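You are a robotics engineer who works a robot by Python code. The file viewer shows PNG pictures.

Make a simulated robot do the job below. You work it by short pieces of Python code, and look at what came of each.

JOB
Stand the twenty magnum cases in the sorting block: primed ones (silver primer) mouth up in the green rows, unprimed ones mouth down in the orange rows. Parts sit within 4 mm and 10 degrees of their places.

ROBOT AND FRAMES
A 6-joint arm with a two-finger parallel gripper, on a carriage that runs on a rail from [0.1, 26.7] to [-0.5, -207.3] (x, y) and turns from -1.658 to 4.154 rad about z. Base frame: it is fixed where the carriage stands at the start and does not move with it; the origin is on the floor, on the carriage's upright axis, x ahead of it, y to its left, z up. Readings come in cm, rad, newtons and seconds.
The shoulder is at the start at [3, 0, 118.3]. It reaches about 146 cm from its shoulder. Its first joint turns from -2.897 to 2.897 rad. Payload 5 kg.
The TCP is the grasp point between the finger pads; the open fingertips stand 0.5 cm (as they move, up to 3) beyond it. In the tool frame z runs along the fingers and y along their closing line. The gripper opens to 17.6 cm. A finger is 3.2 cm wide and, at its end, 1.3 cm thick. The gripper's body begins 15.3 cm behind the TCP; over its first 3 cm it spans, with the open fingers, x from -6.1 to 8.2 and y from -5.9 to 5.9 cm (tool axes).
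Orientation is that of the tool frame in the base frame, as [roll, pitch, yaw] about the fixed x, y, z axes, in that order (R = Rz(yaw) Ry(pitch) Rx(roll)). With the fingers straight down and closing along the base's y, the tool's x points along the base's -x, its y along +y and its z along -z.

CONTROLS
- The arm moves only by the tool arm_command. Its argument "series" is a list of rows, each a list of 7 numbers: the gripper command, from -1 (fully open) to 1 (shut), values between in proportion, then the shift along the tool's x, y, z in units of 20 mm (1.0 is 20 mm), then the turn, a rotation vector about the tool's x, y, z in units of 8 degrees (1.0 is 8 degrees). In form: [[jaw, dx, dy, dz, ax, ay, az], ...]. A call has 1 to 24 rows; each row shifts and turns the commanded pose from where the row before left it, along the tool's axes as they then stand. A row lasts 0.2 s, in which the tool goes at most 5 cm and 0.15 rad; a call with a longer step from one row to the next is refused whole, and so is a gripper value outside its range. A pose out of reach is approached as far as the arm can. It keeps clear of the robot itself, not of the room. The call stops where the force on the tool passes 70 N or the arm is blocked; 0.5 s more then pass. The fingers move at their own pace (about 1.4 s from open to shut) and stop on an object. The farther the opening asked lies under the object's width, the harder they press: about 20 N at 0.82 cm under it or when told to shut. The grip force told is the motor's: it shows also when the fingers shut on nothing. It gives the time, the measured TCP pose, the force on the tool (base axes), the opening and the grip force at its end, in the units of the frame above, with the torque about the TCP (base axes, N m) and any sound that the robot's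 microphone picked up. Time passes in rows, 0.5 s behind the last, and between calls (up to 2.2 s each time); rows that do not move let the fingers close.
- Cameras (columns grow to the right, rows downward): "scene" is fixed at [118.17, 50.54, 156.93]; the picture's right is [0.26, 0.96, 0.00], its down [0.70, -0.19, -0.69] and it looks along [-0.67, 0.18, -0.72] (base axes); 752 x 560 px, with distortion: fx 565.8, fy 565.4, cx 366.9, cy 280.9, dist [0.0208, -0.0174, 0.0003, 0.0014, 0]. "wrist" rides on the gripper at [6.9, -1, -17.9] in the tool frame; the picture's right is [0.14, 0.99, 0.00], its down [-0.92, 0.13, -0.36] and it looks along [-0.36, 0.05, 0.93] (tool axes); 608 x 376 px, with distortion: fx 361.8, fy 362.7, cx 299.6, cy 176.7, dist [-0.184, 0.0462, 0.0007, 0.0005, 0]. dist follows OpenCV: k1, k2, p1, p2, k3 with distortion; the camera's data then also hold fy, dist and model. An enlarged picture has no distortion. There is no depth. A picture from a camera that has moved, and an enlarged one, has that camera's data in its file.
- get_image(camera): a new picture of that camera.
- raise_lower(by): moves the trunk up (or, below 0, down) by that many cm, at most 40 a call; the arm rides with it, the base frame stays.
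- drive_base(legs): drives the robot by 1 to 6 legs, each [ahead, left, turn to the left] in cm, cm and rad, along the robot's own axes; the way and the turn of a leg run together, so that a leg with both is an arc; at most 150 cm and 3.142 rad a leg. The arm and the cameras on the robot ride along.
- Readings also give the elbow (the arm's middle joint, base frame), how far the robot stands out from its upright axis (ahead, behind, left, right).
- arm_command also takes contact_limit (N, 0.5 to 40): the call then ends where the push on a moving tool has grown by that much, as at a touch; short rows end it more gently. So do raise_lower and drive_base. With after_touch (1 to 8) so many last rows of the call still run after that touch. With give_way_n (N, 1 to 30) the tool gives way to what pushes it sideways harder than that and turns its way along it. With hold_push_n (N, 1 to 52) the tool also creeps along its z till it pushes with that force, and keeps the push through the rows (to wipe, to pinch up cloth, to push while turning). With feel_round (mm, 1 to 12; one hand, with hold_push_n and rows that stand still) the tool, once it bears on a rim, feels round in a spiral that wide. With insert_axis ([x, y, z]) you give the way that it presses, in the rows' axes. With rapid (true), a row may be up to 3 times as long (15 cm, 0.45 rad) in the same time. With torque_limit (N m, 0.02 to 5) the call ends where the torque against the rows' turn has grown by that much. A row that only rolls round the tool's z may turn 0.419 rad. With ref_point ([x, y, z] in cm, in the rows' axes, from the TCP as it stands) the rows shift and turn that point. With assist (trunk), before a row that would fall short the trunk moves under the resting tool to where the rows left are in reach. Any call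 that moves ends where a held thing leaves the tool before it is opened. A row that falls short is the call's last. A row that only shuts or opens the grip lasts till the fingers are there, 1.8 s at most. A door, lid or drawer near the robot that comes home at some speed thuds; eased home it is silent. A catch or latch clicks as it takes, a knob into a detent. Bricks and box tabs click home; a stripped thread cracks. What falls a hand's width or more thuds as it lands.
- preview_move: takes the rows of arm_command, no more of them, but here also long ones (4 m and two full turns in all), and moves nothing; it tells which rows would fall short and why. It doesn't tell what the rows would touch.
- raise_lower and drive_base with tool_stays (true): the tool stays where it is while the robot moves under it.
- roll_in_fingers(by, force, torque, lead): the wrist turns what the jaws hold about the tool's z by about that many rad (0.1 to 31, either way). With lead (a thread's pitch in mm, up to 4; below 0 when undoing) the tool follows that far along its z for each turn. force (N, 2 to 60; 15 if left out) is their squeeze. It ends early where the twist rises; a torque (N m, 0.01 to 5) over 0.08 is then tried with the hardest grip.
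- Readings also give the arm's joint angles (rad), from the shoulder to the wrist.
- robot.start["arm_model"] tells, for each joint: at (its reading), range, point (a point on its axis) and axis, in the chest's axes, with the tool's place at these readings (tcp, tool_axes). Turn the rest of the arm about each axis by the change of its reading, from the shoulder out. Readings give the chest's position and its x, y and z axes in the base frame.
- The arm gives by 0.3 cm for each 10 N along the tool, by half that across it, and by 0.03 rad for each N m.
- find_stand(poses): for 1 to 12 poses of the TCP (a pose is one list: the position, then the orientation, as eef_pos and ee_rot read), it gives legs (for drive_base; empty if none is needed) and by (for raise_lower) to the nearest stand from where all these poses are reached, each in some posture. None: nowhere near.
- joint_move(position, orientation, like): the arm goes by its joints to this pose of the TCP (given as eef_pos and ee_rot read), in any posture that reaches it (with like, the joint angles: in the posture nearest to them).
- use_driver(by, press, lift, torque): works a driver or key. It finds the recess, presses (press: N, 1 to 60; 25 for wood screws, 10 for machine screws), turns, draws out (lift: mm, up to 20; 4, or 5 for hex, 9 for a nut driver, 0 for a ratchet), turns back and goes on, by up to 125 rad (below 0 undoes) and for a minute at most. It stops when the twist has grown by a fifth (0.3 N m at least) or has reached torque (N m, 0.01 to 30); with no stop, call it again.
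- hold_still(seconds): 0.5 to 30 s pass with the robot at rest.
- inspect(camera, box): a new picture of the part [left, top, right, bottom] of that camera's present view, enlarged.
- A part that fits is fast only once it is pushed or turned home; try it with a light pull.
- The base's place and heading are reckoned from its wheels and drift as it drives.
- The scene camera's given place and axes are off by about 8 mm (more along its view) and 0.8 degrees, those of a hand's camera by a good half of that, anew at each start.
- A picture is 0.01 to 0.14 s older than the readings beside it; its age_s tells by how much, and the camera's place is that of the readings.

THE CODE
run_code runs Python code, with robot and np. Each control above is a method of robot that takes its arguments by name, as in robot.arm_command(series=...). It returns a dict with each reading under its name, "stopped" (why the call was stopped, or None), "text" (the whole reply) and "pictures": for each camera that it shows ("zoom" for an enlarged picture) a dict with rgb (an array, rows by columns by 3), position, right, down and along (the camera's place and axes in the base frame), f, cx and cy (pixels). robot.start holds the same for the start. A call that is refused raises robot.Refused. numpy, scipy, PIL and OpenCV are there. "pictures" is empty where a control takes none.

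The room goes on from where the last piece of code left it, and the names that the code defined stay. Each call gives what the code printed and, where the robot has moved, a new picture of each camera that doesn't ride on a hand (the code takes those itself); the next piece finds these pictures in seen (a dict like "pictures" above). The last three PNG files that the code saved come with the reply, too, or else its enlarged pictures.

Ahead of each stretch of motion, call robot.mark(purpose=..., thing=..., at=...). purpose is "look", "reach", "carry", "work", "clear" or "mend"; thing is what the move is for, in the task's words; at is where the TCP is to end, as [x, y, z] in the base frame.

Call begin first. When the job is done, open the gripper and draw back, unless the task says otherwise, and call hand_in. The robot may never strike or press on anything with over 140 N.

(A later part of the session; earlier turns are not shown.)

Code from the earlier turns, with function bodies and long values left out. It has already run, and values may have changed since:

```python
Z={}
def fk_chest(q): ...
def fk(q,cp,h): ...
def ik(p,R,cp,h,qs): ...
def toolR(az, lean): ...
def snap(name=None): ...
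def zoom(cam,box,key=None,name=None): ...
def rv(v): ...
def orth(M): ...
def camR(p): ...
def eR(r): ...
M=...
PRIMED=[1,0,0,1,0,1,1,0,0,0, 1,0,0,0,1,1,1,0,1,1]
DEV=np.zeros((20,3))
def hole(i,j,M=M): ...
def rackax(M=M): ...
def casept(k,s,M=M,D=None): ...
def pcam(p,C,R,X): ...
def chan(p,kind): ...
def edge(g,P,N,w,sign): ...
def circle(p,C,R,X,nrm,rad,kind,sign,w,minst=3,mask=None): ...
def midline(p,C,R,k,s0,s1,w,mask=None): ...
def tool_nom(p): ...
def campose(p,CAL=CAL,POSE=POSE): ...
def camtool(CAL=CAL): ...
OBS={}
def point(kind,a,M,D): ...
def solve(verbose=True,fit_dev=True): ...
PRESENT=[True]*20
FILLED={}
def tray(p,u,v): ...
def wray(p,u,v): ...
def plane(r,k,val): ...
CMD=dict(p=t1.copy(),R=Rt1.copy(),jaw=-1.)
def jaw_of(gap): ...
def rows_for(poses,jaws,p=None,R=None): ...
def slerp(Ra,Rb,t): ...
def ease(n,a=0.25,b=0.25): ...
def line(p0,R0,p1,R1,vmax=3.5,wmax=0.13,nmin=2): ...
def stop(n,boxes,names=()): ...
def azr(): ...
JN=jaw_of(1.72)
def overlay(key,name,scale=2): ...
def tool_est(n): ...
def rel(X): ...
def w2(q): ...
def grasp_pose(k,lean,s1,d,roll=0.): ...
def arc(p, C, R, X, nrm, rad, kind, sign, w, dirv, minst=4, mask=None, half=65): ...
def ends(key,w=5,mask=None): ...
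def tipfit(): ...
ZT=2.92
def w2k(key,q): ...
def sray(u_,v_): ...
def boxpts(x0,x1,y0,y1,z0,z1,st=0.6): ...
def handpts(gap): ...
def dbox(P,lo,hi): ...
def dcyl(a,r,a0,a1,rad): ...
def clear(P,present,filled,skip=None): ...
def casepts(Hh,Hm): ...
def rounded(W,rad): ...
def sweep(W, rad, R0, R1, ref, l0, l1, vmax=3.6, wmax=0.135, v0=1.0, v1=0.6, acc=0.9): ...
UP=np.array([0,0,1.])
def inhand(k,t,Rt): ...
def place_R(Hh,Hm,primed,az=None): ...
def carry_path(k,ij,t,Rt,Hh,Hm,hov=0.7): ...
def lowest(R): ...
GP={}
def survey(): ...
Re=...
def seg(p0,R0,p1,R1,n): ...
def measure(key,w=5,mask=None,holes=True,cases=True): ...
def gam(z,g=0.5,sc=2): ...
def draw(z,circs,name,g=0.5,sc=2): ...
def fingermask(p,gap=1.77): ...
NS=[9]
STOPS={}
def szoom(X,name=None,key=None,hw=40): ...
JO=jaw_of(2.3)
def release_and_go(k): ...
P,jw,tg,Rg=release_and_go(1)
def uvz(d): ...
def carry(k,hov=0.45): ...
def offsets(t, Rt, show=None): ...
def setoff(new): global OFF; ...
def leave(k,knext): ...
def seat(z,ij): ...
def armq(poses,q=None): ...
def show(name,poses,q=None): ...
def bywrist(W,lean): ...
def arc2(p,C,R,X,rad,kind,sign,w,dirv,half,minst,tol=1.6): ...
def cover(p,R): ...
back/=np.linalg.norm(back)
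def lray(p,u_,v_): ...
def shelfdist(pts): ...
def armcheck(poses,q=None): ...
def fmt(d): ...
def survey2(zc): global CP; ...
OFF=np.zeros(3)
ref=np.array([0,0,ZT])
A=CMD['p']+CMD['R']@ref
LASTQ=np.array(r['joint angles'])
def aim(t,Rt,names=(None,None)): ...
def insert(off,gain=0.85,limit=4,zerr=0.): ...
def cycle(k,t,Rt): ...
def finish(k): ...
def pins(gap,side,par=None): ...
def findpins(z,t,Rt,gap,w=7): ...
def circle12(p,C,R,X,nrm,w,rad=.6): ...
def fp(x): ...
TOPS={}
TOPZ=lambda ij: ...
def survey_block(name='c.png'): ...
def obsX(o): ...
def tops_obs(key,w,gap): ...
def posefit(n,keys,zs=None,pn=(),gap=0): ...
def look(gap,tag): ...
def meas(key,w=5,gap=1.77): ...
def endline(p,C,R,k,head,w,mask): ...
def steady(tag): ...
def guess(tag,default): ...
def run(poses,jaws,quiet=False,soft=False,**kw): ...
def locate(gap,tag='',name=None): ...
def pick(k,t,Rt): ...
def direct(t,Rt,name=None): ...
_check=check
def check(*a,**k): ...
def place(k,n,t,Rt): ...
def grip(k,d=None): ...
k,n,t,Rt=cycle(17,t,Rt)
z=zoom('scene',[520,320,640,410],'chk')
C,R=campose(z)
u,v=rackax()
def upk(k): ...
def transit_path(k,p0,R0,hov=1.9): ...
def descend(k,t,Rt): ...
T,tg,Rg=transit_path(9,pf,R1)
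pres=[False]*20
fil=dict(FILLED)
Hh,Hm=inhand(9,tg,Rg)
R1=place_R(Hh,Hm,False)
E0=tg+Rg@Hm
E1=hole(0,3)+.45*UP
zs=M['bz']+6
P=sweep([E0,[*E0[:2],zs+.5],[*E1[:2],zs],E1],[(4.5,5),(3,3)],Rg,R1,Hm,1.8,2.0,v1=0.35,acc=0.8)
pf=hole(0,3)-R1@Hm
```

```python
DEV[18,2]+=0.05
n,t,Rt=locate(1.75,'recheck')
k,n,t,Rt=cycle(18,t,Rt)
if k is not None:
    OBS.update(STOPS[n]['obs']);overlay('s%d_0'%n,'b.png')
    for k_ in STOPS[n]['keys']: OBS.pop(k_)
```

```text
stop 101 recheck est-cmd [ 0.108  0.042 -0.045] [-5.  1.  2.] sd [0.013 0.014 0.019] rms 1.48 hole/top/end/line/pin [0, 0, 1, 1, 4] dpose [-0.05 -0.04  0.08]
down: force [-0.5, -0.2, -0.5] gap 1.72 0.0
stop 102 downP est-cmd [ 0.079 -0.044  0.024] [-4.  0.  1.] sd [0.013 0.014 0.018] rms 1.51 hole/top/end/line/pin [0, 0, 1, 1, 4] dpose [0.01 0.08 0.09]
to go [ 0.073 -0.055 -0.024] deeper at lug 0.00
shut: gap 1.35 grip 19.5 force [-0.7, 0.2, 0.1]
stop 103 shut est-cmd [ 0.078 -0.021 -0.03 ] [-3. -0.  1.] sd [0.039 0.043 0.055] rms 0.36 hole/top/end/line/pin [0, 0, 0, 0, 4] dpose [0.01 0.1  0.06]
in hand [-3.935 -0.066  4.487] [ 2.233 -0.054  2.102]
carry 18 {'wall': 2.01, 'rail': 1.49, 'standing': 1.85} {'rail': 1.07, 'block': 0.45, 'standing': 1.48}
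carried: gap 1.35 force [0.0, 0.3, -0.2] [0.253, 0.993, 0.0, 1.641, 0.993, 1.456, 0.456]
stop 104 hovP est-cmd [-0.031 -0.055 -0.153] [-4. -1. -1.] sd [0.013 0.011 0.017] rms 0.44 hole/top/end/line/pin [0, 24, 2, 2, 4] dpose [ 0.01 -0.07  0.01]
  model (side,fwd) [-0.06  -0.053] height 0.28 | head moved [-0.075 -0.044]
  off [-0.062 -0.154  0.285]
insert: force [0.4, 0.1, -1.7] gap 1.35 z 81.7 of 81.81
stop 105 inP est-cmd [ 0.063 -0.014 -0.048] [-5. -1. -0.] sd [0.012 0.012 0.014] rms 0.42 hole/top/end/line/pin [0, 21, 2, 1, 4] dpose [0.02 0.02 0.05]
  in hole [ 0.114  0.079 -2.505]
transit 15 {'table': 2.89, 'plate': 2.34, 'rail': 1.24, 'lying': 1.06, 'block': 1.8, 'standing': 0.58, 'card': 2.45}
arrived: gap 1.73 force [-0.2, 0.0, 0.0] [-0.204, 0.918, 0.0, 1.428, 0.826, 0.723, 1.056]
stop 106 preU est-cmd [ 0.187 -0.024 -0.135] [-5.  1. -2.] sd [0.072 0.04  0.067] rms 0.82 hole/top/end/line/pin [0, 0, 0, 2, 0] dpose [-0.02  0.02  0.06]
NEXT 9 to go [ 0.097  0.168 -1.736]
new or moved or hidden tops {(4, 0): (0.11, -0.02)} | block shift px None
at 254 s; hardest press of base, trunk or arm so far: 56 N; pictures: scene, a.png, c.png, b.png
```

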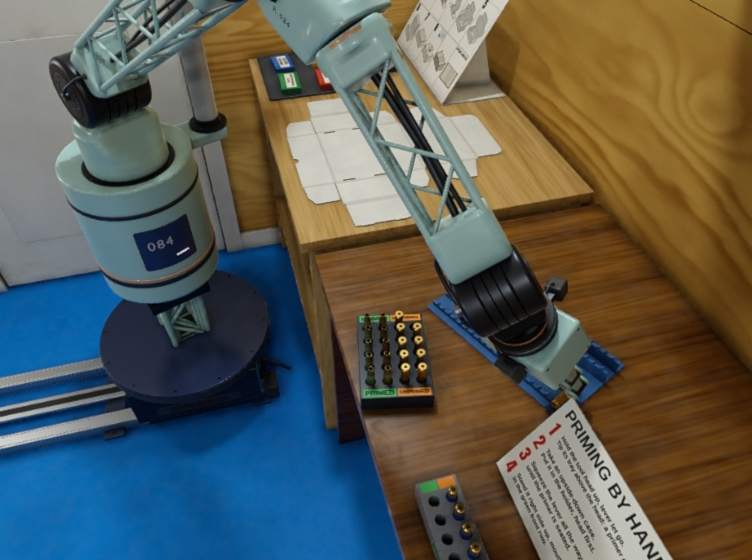

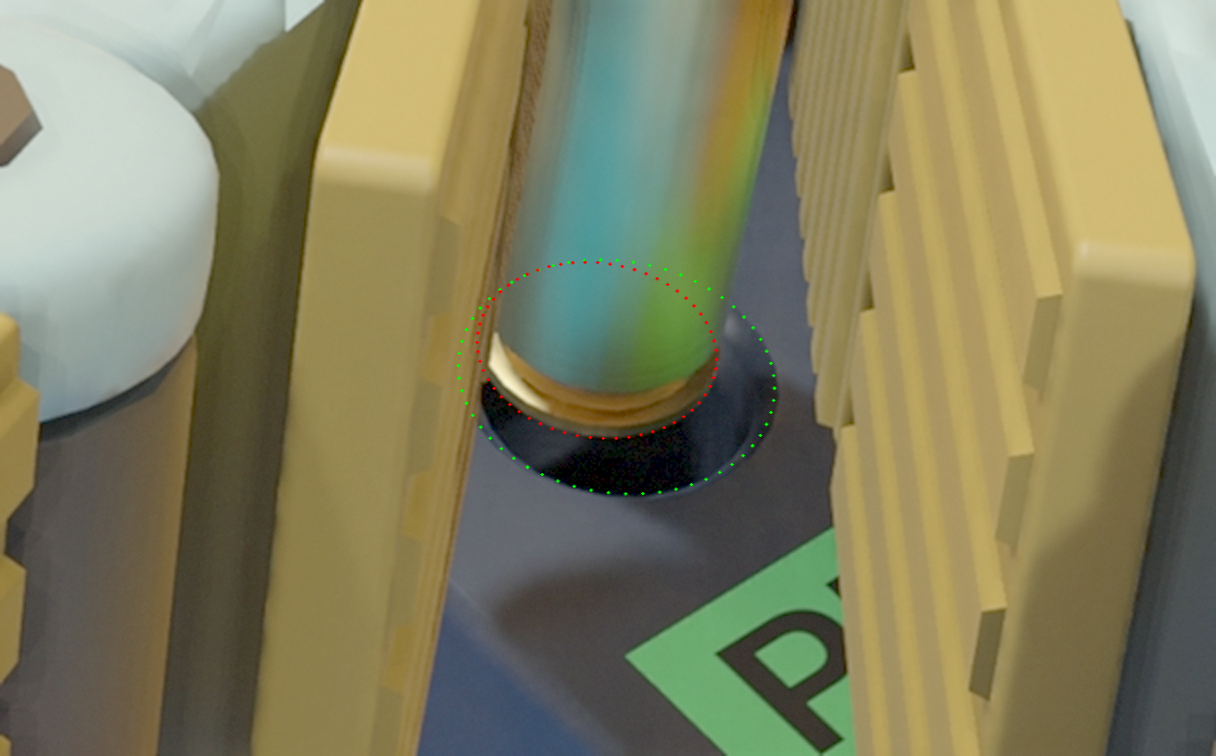

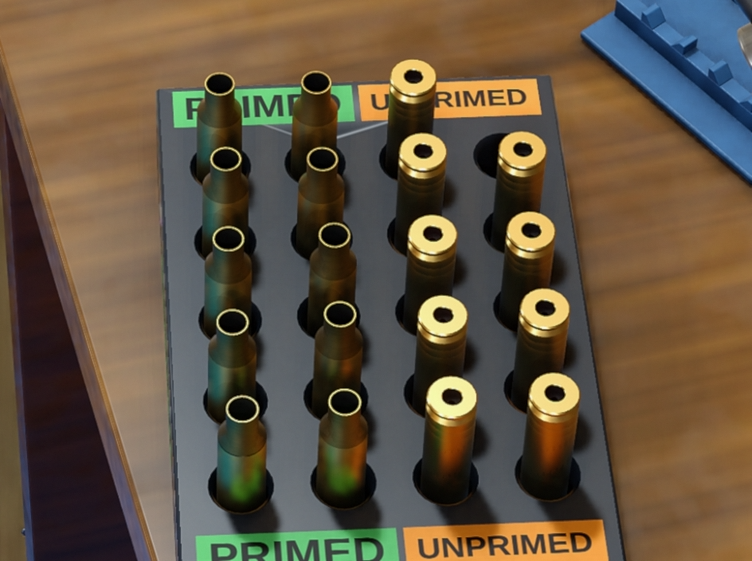

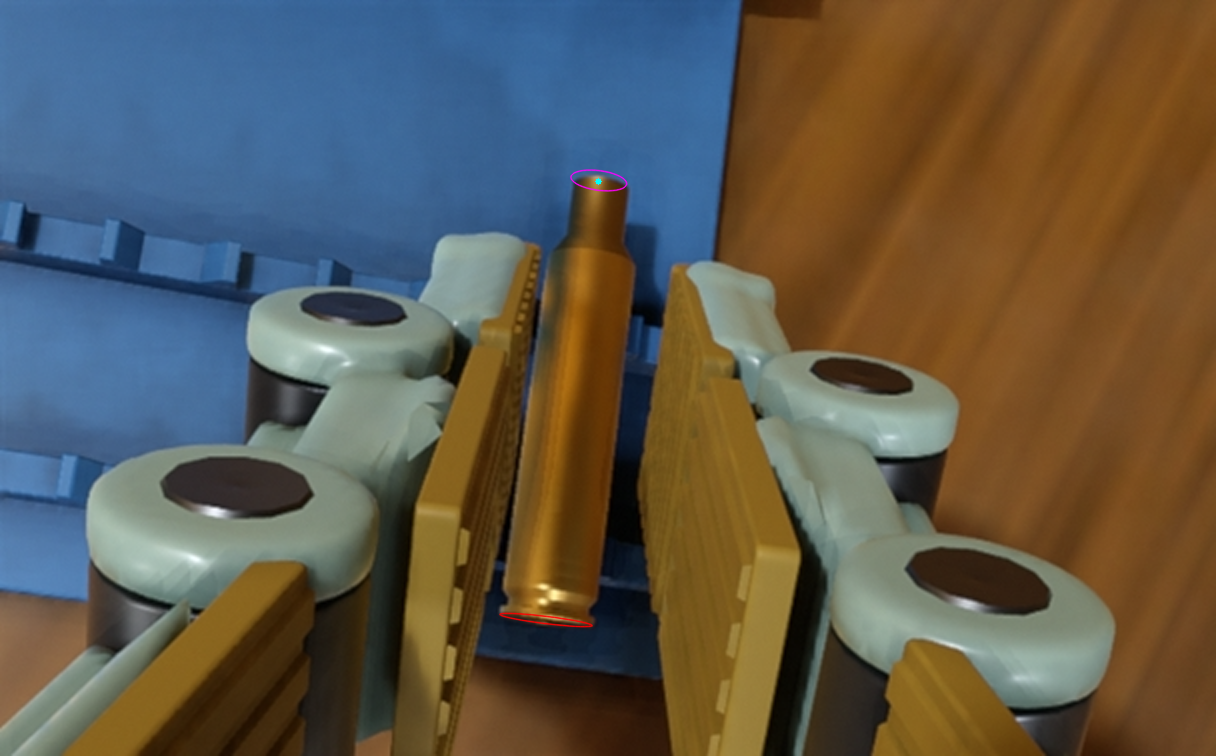

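```python
_meas=meas
def meas(key,w=5,gap=1.77):
    a=_meas(key,w,gap);p=Z[key]
    if p['present'][9]:
        C,R=campose(p);X=casept(9,6.15);q=pcam(p,C,R,X)[0];H,Wd=p['rgb'].shape[:2]
        if (X-C)@R[:,2]>3 and 25<q[0]<Wd-25 and 15<q[1]<H-15:
            cr=M['cr'];M['cr']=.41
            try: o=midline(p,C,R,9,5.95,6.35,w,fingermask(p,gap))
            finally: M['cr']=cr
            if o and abs(o[3]-.41)<.06: OBS[key].append(('case',(9,o[2]),o[0],o[1],0.8))
    return a
n,t,Rt=locate(1.75,'recheck');print(Rt.T@(casept(9,2)-t))
d,deep,r=descend(9,t,Rt);t,Rt=tool_est(NS[0]);print('case in tool',inhand(9,t,Rt))
n=NS[0];OBS.update(STOPS[n]['obs']);overlay('s%d_0'%n,'b.png')
for k_ in STOPS[n]['keys']: OBS.pop(k_)
szoom(casept(9,2)+3*UP,'c.png',hw=55);
```

```text
stop 107 recheck est-cmd [ 0.16  -0.05  -0.207] [-6.  1. -1.] sd [0.026 0.022 0.078] rms 0.13 hole/top/end/line/pin [0, 0, 0, 3, 0] dpose [-0.05 -0.01 -0.01]
[-2.047 -0.073  3.88 ]
down: force [0.2, -0.1, -0.1] gap 1.73 0.0
stop 108 downU est-cmd [-0.059  0.042 -0.044] [-3. -0. -1.] sd [0.022 0.038 0.073] rms 0.12 hole/top/end/line/pin [0, 0, 0, 2, 0] dpose [-0.01 -0.05 -0.02]
to go [-0.062  0.037  0.044] deeper at lug -0.04
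case in tool (array([-3.043,  0.057,  1.296]), array([2.639, 0.026, 4.679]))
at 255 s; hardest press of base, trunk or arm so far: 56 N; pictures: scene, b.png, c.png
```

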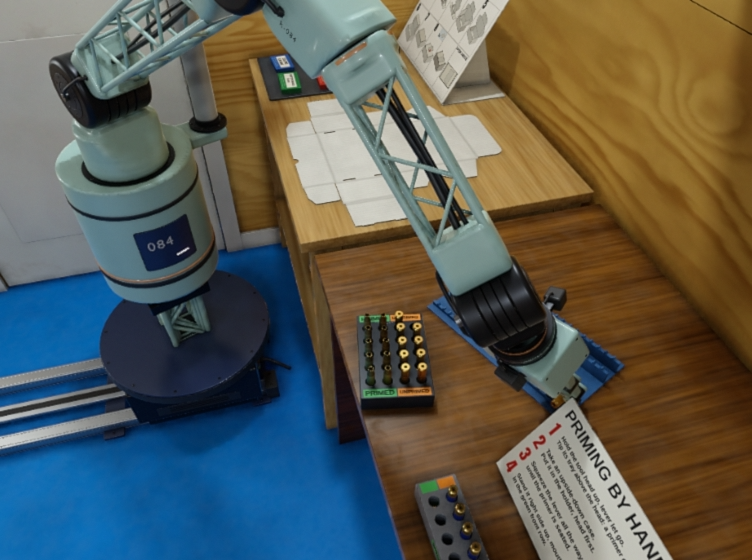

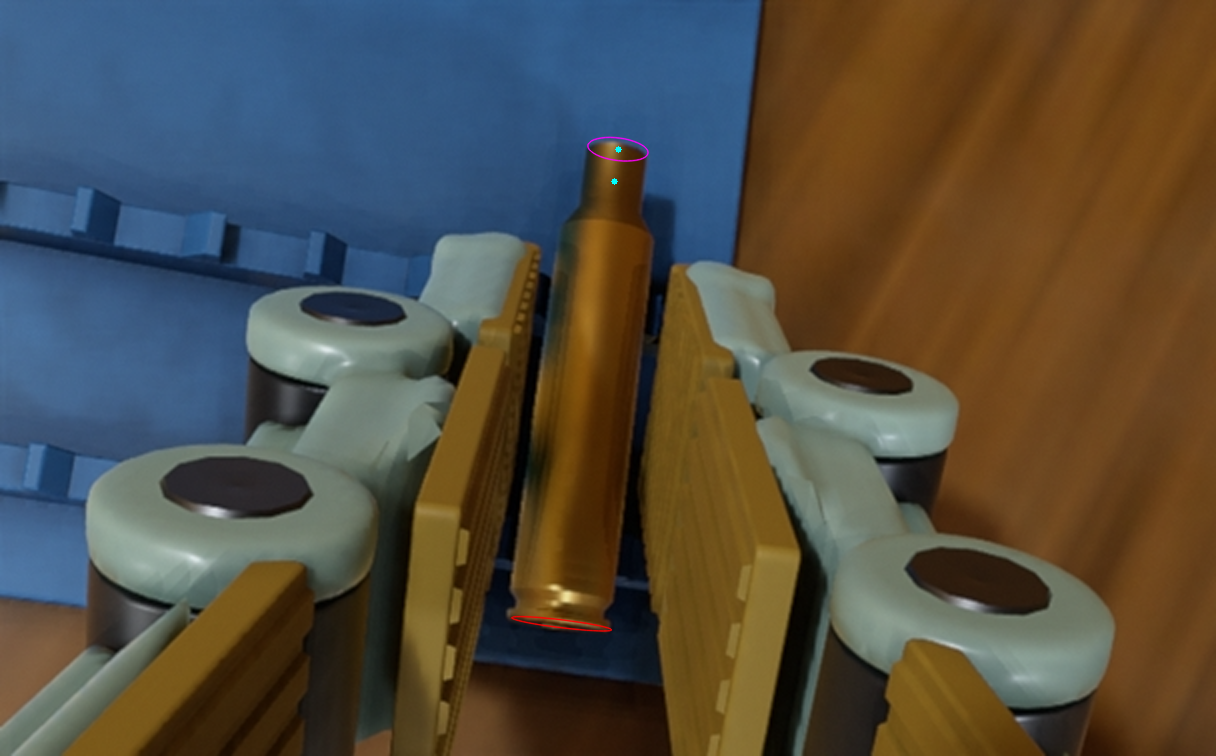

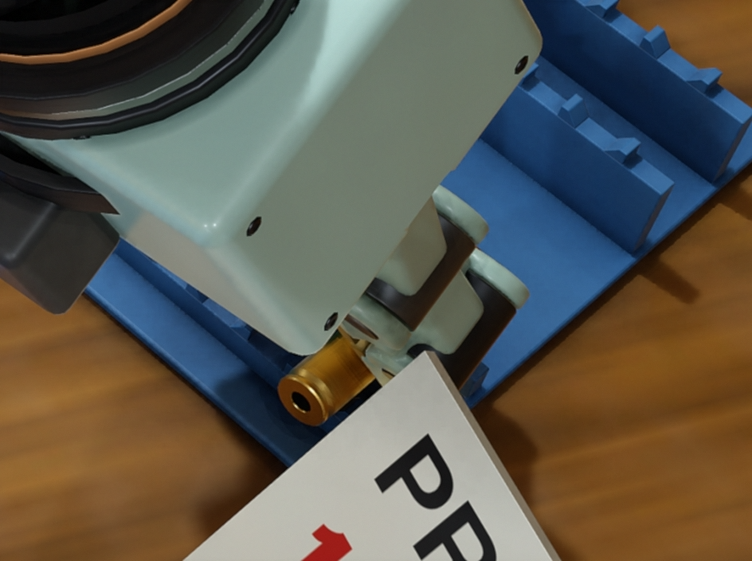

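```python
grip(9)
setoff(guess('hovU',OFF));carry(9)
n,t,Rt=look(1.32,'hovU');top,bot,ds,dw,db=offsets(t,Rt,('a.png','b.png'))
```

```text
shut: gap 1.33 grip 19.9 force [0.6, -0.2, 0.2]
stop 109 shut est-cmd [-0.057  0.086 -0.023] [-3. -0. -1.] sd [0.08 0.08 0.08] rms 0.00 hole/top/end/line/pin [0, 0, 0, 0, 0] dpose [0. 0. 0.]
in hand [-3.06   0.049  1.298] [2.621 0.017 4.681]
carry 18 {'table': 2.55, 'plate': 1.99, 'rail': 0.98, 'block': 2.23, 'standing': 1.22, 'card': 2.28} {'table': 2.86, 'plate': 2.3, 'rail': 1.04, 'block': 0.46, 'standing': 1.48}
carried: gap 1.33 force [-0.6, -0.5, -1.0] [-0.724, 0.939, 0.0, 1.644, -0.871, 1.36, 2.649]
stop 110 hovU est-cmd [ 0.146 -0.079  0.062] [-1.  0. -3.] sd [0.015 0.013 0.014] rms 0.32 hole/top/end/line/pin [1, 0, 0, 0, 4] dpose [0.01 0.09 0.16]
  top-hole [ 0.141 -0.081  7.126] low-hole [ 0.139 -0.087  0.514] | scene [ 0.06  -0.018  0.   ] wrist top None wrist low None
at 260 s; hardest press of base, trunk or arm so far: 56 N; pictures: scene, a.png, b.png
```

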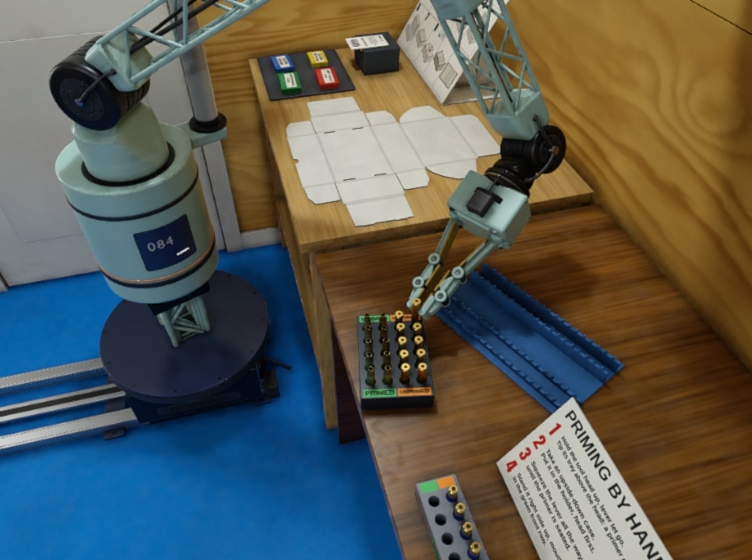

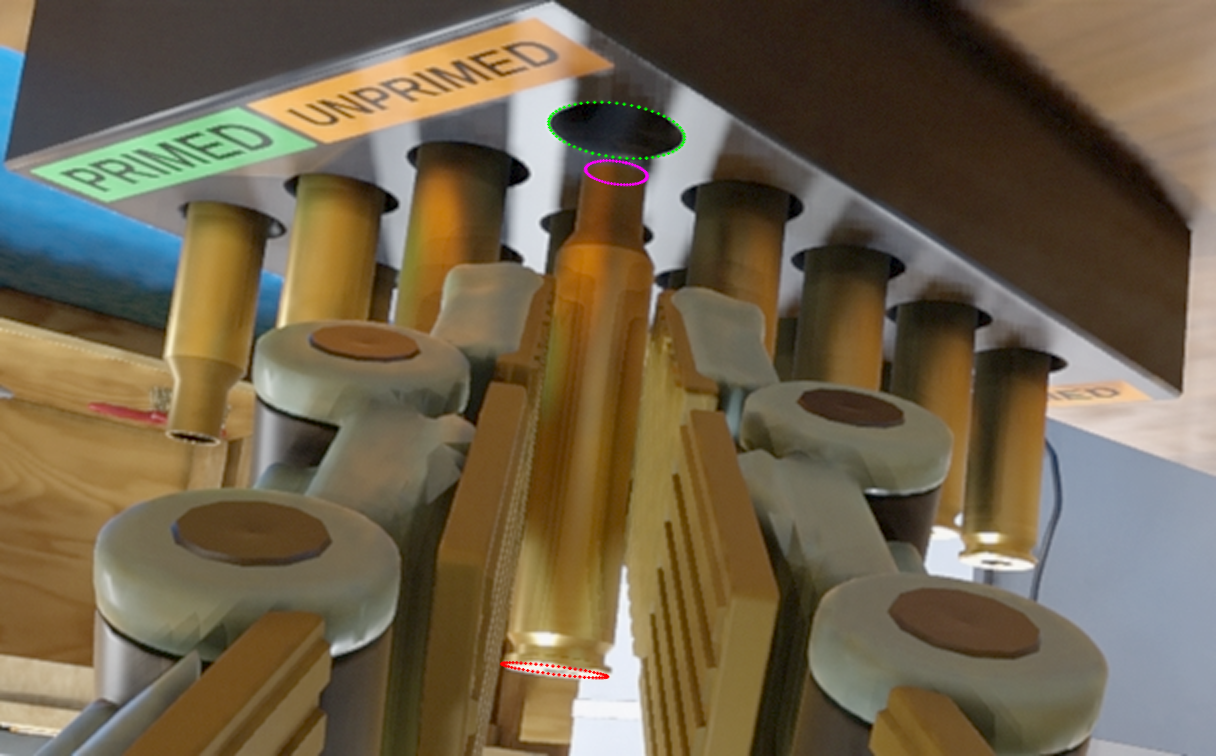

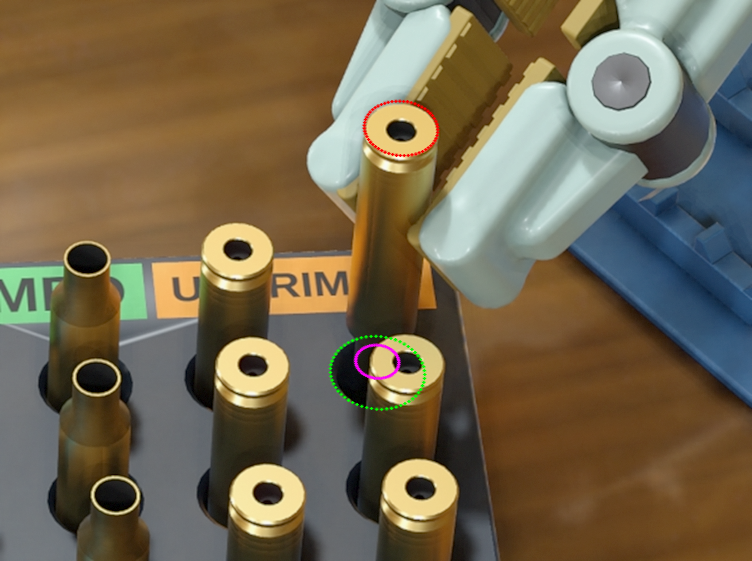

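```python
ok,(n,t,Rt)=place(9,n,t,Rt)
assert ok
FILLED[(0,3)]=9
Re=toolR(np.degrees(M['byaw'])+135,18);pe=np.array([58.,72.,96.]);ref=np.array([0,0,ZT]);A=CMD['p']+CMD['R']@ref;back=-CMD['R'][:,2]*[1,1,0];back/=np.linalg.norm(back)
P=sweep([A,np.r_[(A+1.6*back)[:2],M['bz']+8.0],pe+Re@ref],[(2.5,3)],CMD['R'],Re,ref,3.0,0.,v0=1.2,v1=0.8,acc=0.8,wmax=0.11)
jw=[JO if p[2]+lowest(R)<M['bz']+6.5 else -1. for p,R in P];i0=jw.index(-1.)
print(len(P),i0,check(P,handpts(2.3),PRESENT,FILLED),check(P[i0:],handpts(17.6),PRESENT,FILLED),check(P[i0:],handpts(8),PRESENT,FILLED),fmt(armcheck(P,LASTQ)))
robot.mark(purpose='clear',thing='unprimed magnum case',at=[float(x) for x in pe])
r=run([(CMD['p'].copy(),CMD['R'].copy())],JO,quiet=True);assert r['finger_gap']>2.0
r=run(P+[P[-1]]*2,jw+[-1.]*2)
survey_block('c.png');snap('a.png');
```

```text
top-hole [ 0.141 -0.081  7.126] low-hole [ 0.139 -0.087  0.514] | scene [ 0.06  -0.018  0.   ] wrist top None wrist low None
  off [ 0.169 -0.095  0.514]
insert: force [0.3, -0.2, -0.2] gap 1.33 z 82.01 of 82.13
stop 111 inU est-cmd [ 0.116 -0.138  0.085] [-2. -1. -2.] sd [0.05  0.027 0.057] rms 0.31 hole/top/end/line/pin [0, 0, 0, 0, 4] dpose [-0.03  0.03  0.03]
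  in hole [ 0.065 -0.117 -1.388]
Traceback (most recent call last):
  File "code76", line 1, in <module>
    ok,(n,t,Rt)=place(9,n,t,Rt)
                ~~~~~^^^^^^^^^^
  File "code68", line 13, in place
    assert bot[2]<-1.4 and np.linalg.norm(bot[:2])<0.27 and 1.2<r['finger_gap']<1.42
           ^^^^^^^^^^^^^^^^^^^^^^^^^^^^^^^^^^^^^^^^^^^^^^^^^^^^^^^^^^^^^^^^^^^^^^^^^
AssertionError
at 262 s; hardest press of base, trunk or arm so far: 56 N; pictures: scene, a.png, b.png
```

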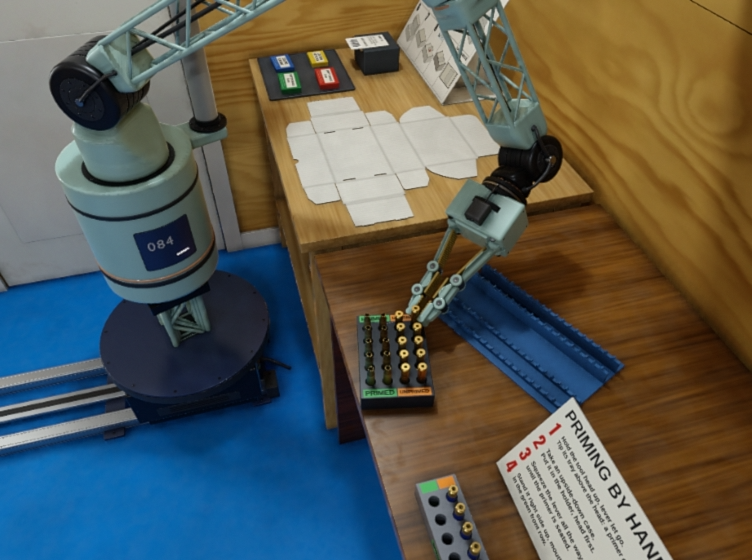

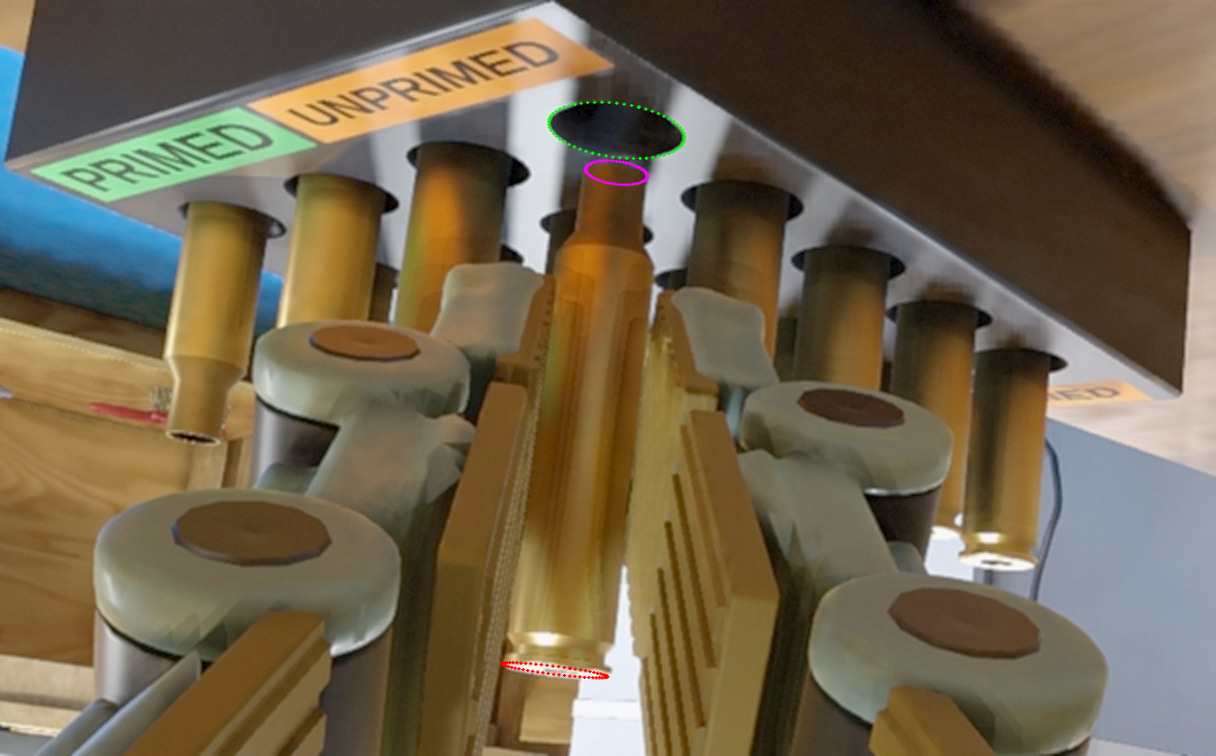

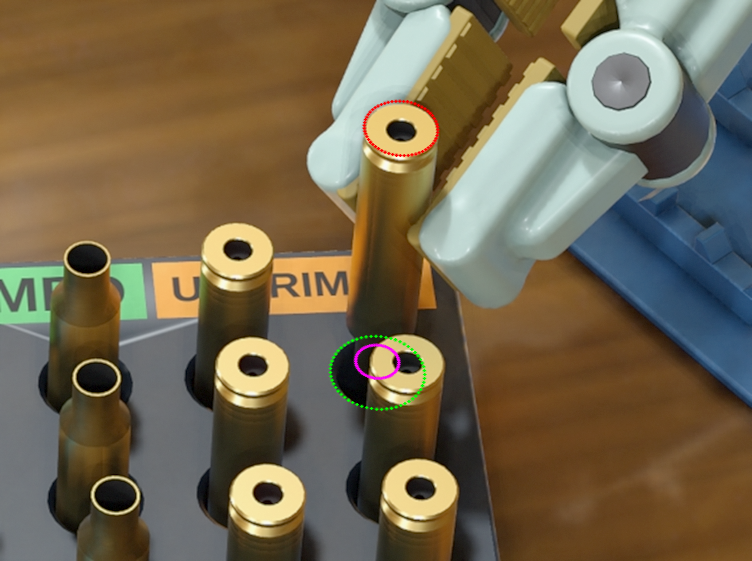

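```python
n,t,Rt=look(1.32,'inU')
print(t,offsets(t,Rt,('a.png','b.png')))
```

```text
stop 112 inU est-cmd [ 0.116 -0.138  0.085] [-2. -1. -2.] sd [0.05  0.027 0.057] rms 0.31 hole/top/end/line/pin [0, 0, 0, 0, 4] dpose [-0.03  0.03  0.03]
  top-hole [ 0.058 -0.105  5.225] low-hole [ 0.065 -0.117 -1.388] | scene [ 0.054 -0.021  0.   ] wrist top None wrist low None
[57.518 77.228 82.218] (array([ 0.058, -0.105,  5.225]), array([ 0.065, -0.117, -1.388]), array([ 0.054, -0.021,  0.   ]), None, None)
at 262 s; hardest press of base, trunk or arm so far: 56 N; pictures: a.png, b.png
```

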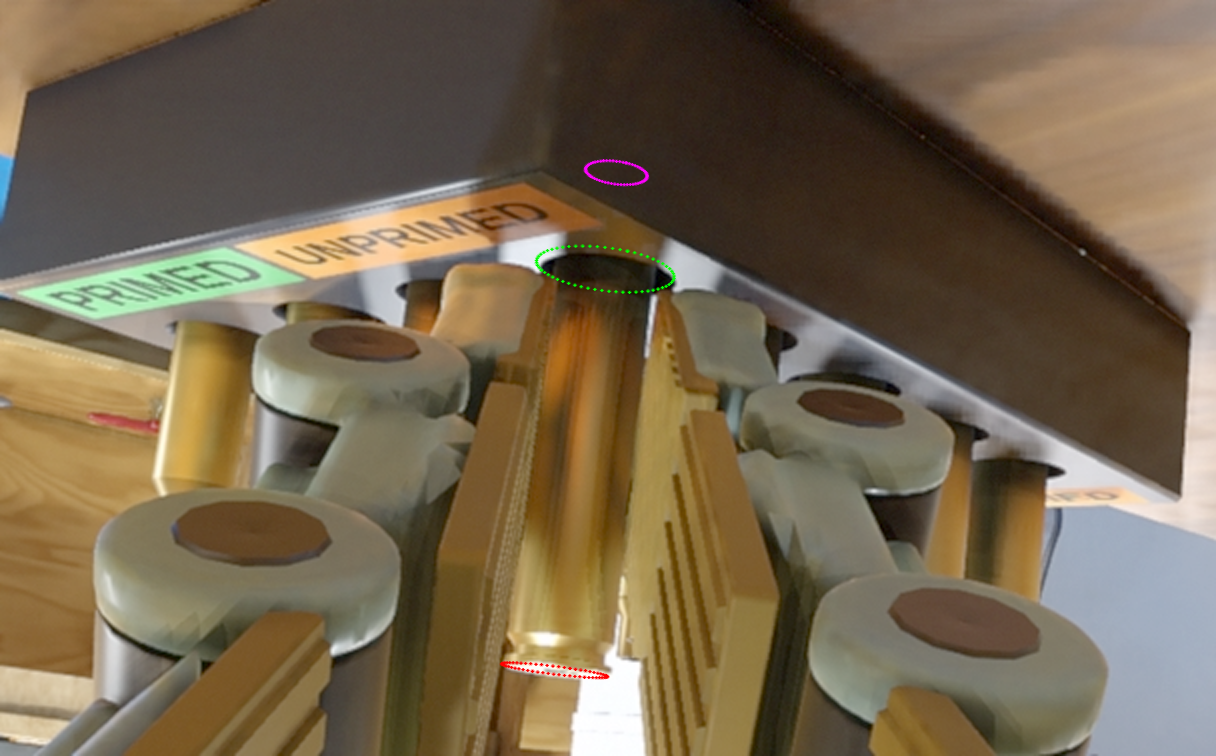

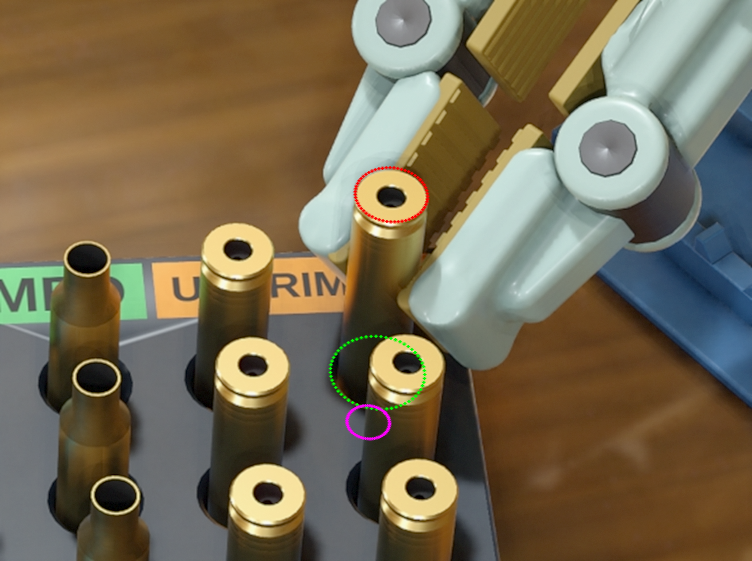

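```python
FILLED[(0,3)]=9
Re=toolR(np.degrees(M['byaw'])+135,18);pe=np.array([58.,72.,96.]);ref=np.array([0,0,ZT]);A=CMD['p']+CMD['R']@ref;back=-CMD['R'][:,2]*[1,1,0];back/=np.linalg.norm(back)
P=sweep([A,np.r_[(A+1.6*back)[:2],M['bz']+8.0],pe+Re@ref],[(2.5,3)],CMD['R'],Re,ref,3.0,0.,v0=1.2,v1=0.8,acc=0.8,wmax=0.11)
jw=[JO if p[2]+lowest(R)<M['bz']+6.5 else -1. for p,R in P];i0=jw.index(-1.)
print(len(P),i0,check(P,handpts(2.3),PRESENT,FILLED),check(P[i0:],handpts(17.6),PRESENT,FILLED),fmt(armcheck(P,LASTQ)))
for (p,R),j in zip(P,jw): print(p,round(j,2))
print(robot.preview_move(series=rows_for(P+[P[-1]]*2,jw+[-1.]*2))['text'])
```

```text
10 3 {'block': 1.71, 'standing': 0.47} {} fore=12.9 upper=17.7 ik=0.0 j4=1.64 j6=(0.9, 1.37) j7=2.66 wy=102.1 dq=0.1
[57.209 77.668 83.548] 0.74
[56.931 78.102 85.638] 0.74
[56.813 78.149 87.682] 0.74
[56.862 77.71  89.16 ] -1.0
[56.996 76.96  90.517] -1.0
[57.196 75.991 91.725] -1.0
[57.422 74.948 92.86 ] -1.0
[57.657 73.891 93.97 ] -1.0
[57.894 72.735 95.177] -1.0
[58. 72. 96.] -1.0
every row is in reach
at 262 s; hardest press of base, trunk or arm so far: 56 N; pictures: scene
```

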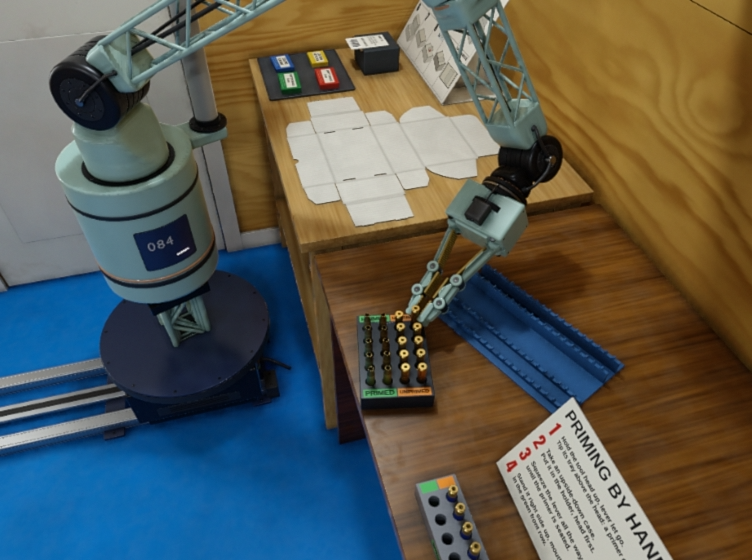

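```python
robot.mark(purpose='clear',thing='unprimed magnum case',at=[float(x) for x in pe])
r=run([(CMD['p'].copy(),CMD['R'].copy())],JO,quiet=True);print(r['finger_gap']);assert r['finger_gap']>2.0
r=run(P+[P[-1]]*2,jw+[-1.]*2)
survey_block('c.png');_=snap('a.png')
```

```text
2.3
time_s: 265.5
eef_pos: [58.06, 71.92, 95.89]
ee_rot: [3.141, 0.313, 2.143]
ft_force: [0.7, 0.3, -0.3]
mean force: [-0.12, -0.43, 0.45]
torque: [-0.03, 0.01, 0.0]
finger_gap: 17.53
grasp_force: 0.0
joint angles: [-0.463, 0.524, 0.0, 1.836, -0.391, 0.899, 2.082]
elbow: [27.79, 53.97, 157.72]
joints allow a turn about the tool's z of: [0.873, -5.061]
trunk travel left (down, up): [-0.5, 34.5]
robot x, y, heading: [-0.22, 26.29, 0.36]
stands out: [81.6, 102.9, 40.9, 245.0]
chest position: [0.04, 26.39, 103.97]
chest axes: [[0.9369, 0.3496, 0.0], [-0.3496, 0.9369, 0.0], [0.0, 0.0001, 1.0]]
hardest press of base, trunk or arm so far: 56 N
stops so far: 1
new or moved or hidden tops {(0, 3): (-0.1, -0.0)} | block shift px None
at 265 s; hardest press of base, trunk or arm so far: 56 N; pictures: scene, c.png, a.png
```

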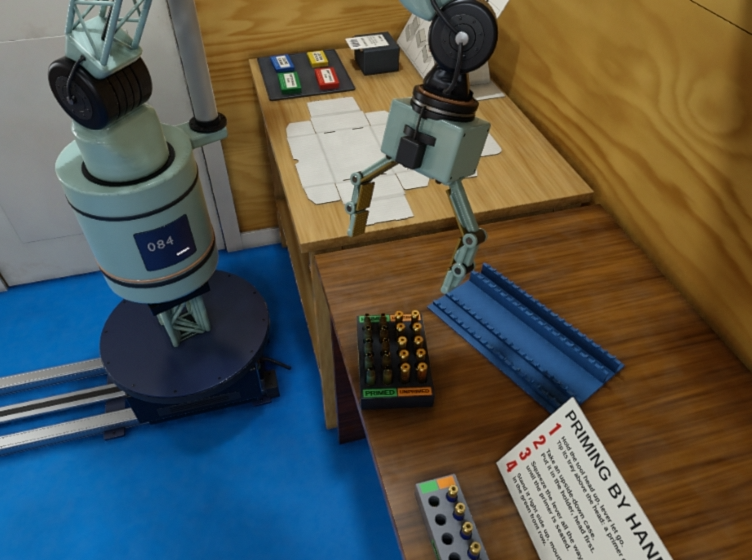

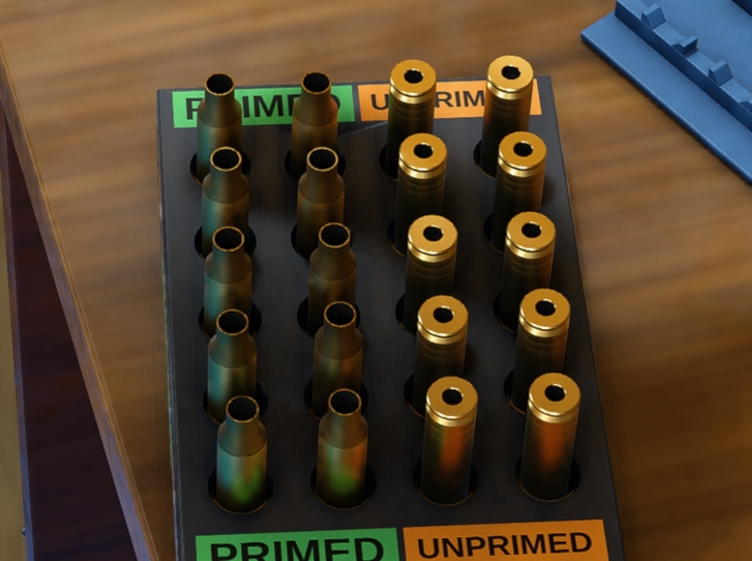

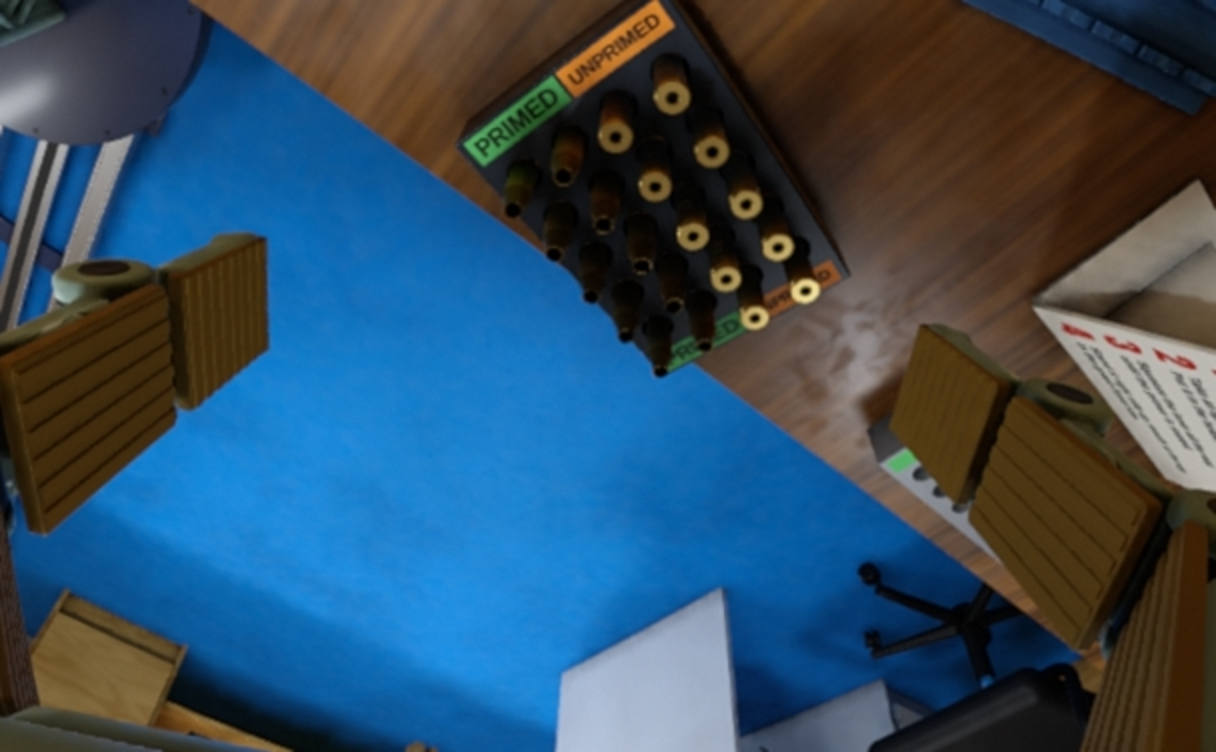

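```python
from PIL import Image
survey_block('c.png')
worst=0
for ij in sorted(FILLED):
    d=(TOPS[ij]-(hole(*ij)+TOPZ(ij)*UP))[:2];worst=max(worst,np.linalg.norm(d));print(ij,'primed' if PRIMED[FILLED[ij]] else 'unprimed',d.round(2))
print(len(FILLED),'worst',round(worst,2))
a=robot.start['pictures']['scene']['rgb'];b=robot.get_image(camera='scene')['pictures']['scene']['rgb']
Image.fromarray(np.hstack([a,b]).astype('uint8')).save('a.png')
```

```text
new or moved or hidden tops {} | block shift px None
(0, 0) primed [-0.04 -0.03]
(0, 1) primed [ 0.03 -0.07]
(0, 2) unprimed [-0.08 -0.03]
(0, 3) unprimed [-0.1 -0. ]
(1, 0) primed [-0.03  0.  ]
(1, 1) primed [ 0.08 -0.1 ]
(1, 2) unprimed [-0.09  0.  ]
(1, 3) unprimed [-0.02  0.01]
(2, 0) primed [-0.01 -0.08]
(2, 1) primed [0.03 0.05]
(2, 2) unprimed [ 0.06 -0.03]
(2, 3) unprimed [ 0.06 -0.1 ]
(3, 0) primed [ 0.03 -0.13]
(3, 1) primed [-0.07  0.02]
(3, 2) unprimed [ 0.06 -0.02]
(3, 3) unprimed [-0.05 -0.  ]
(4, 0) primed [ 0.11 -0.03]
(4, 1) primed [-0.   -0.08]
(4, 2) unprimed [-0.05 -0.01]
(4, 3) unprimed [-0.05 -0.08]
20 worst 0.13
at 265 s; hardest press of base, trunk or arm so far: 56 N; pictures: c.png, a.png
```

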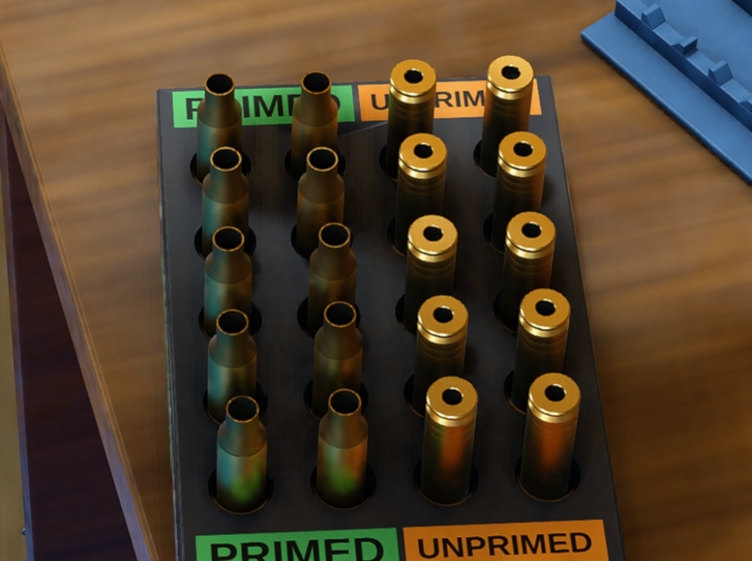

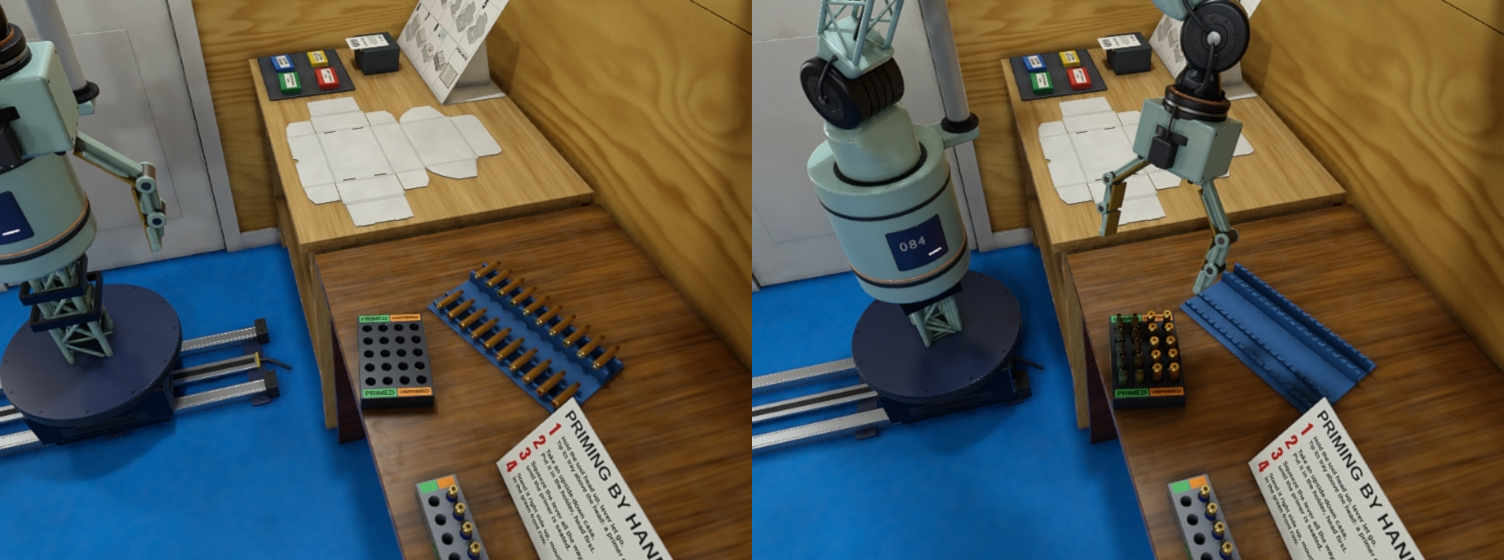

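Request:
hand_in()

```text
Handed in.
```

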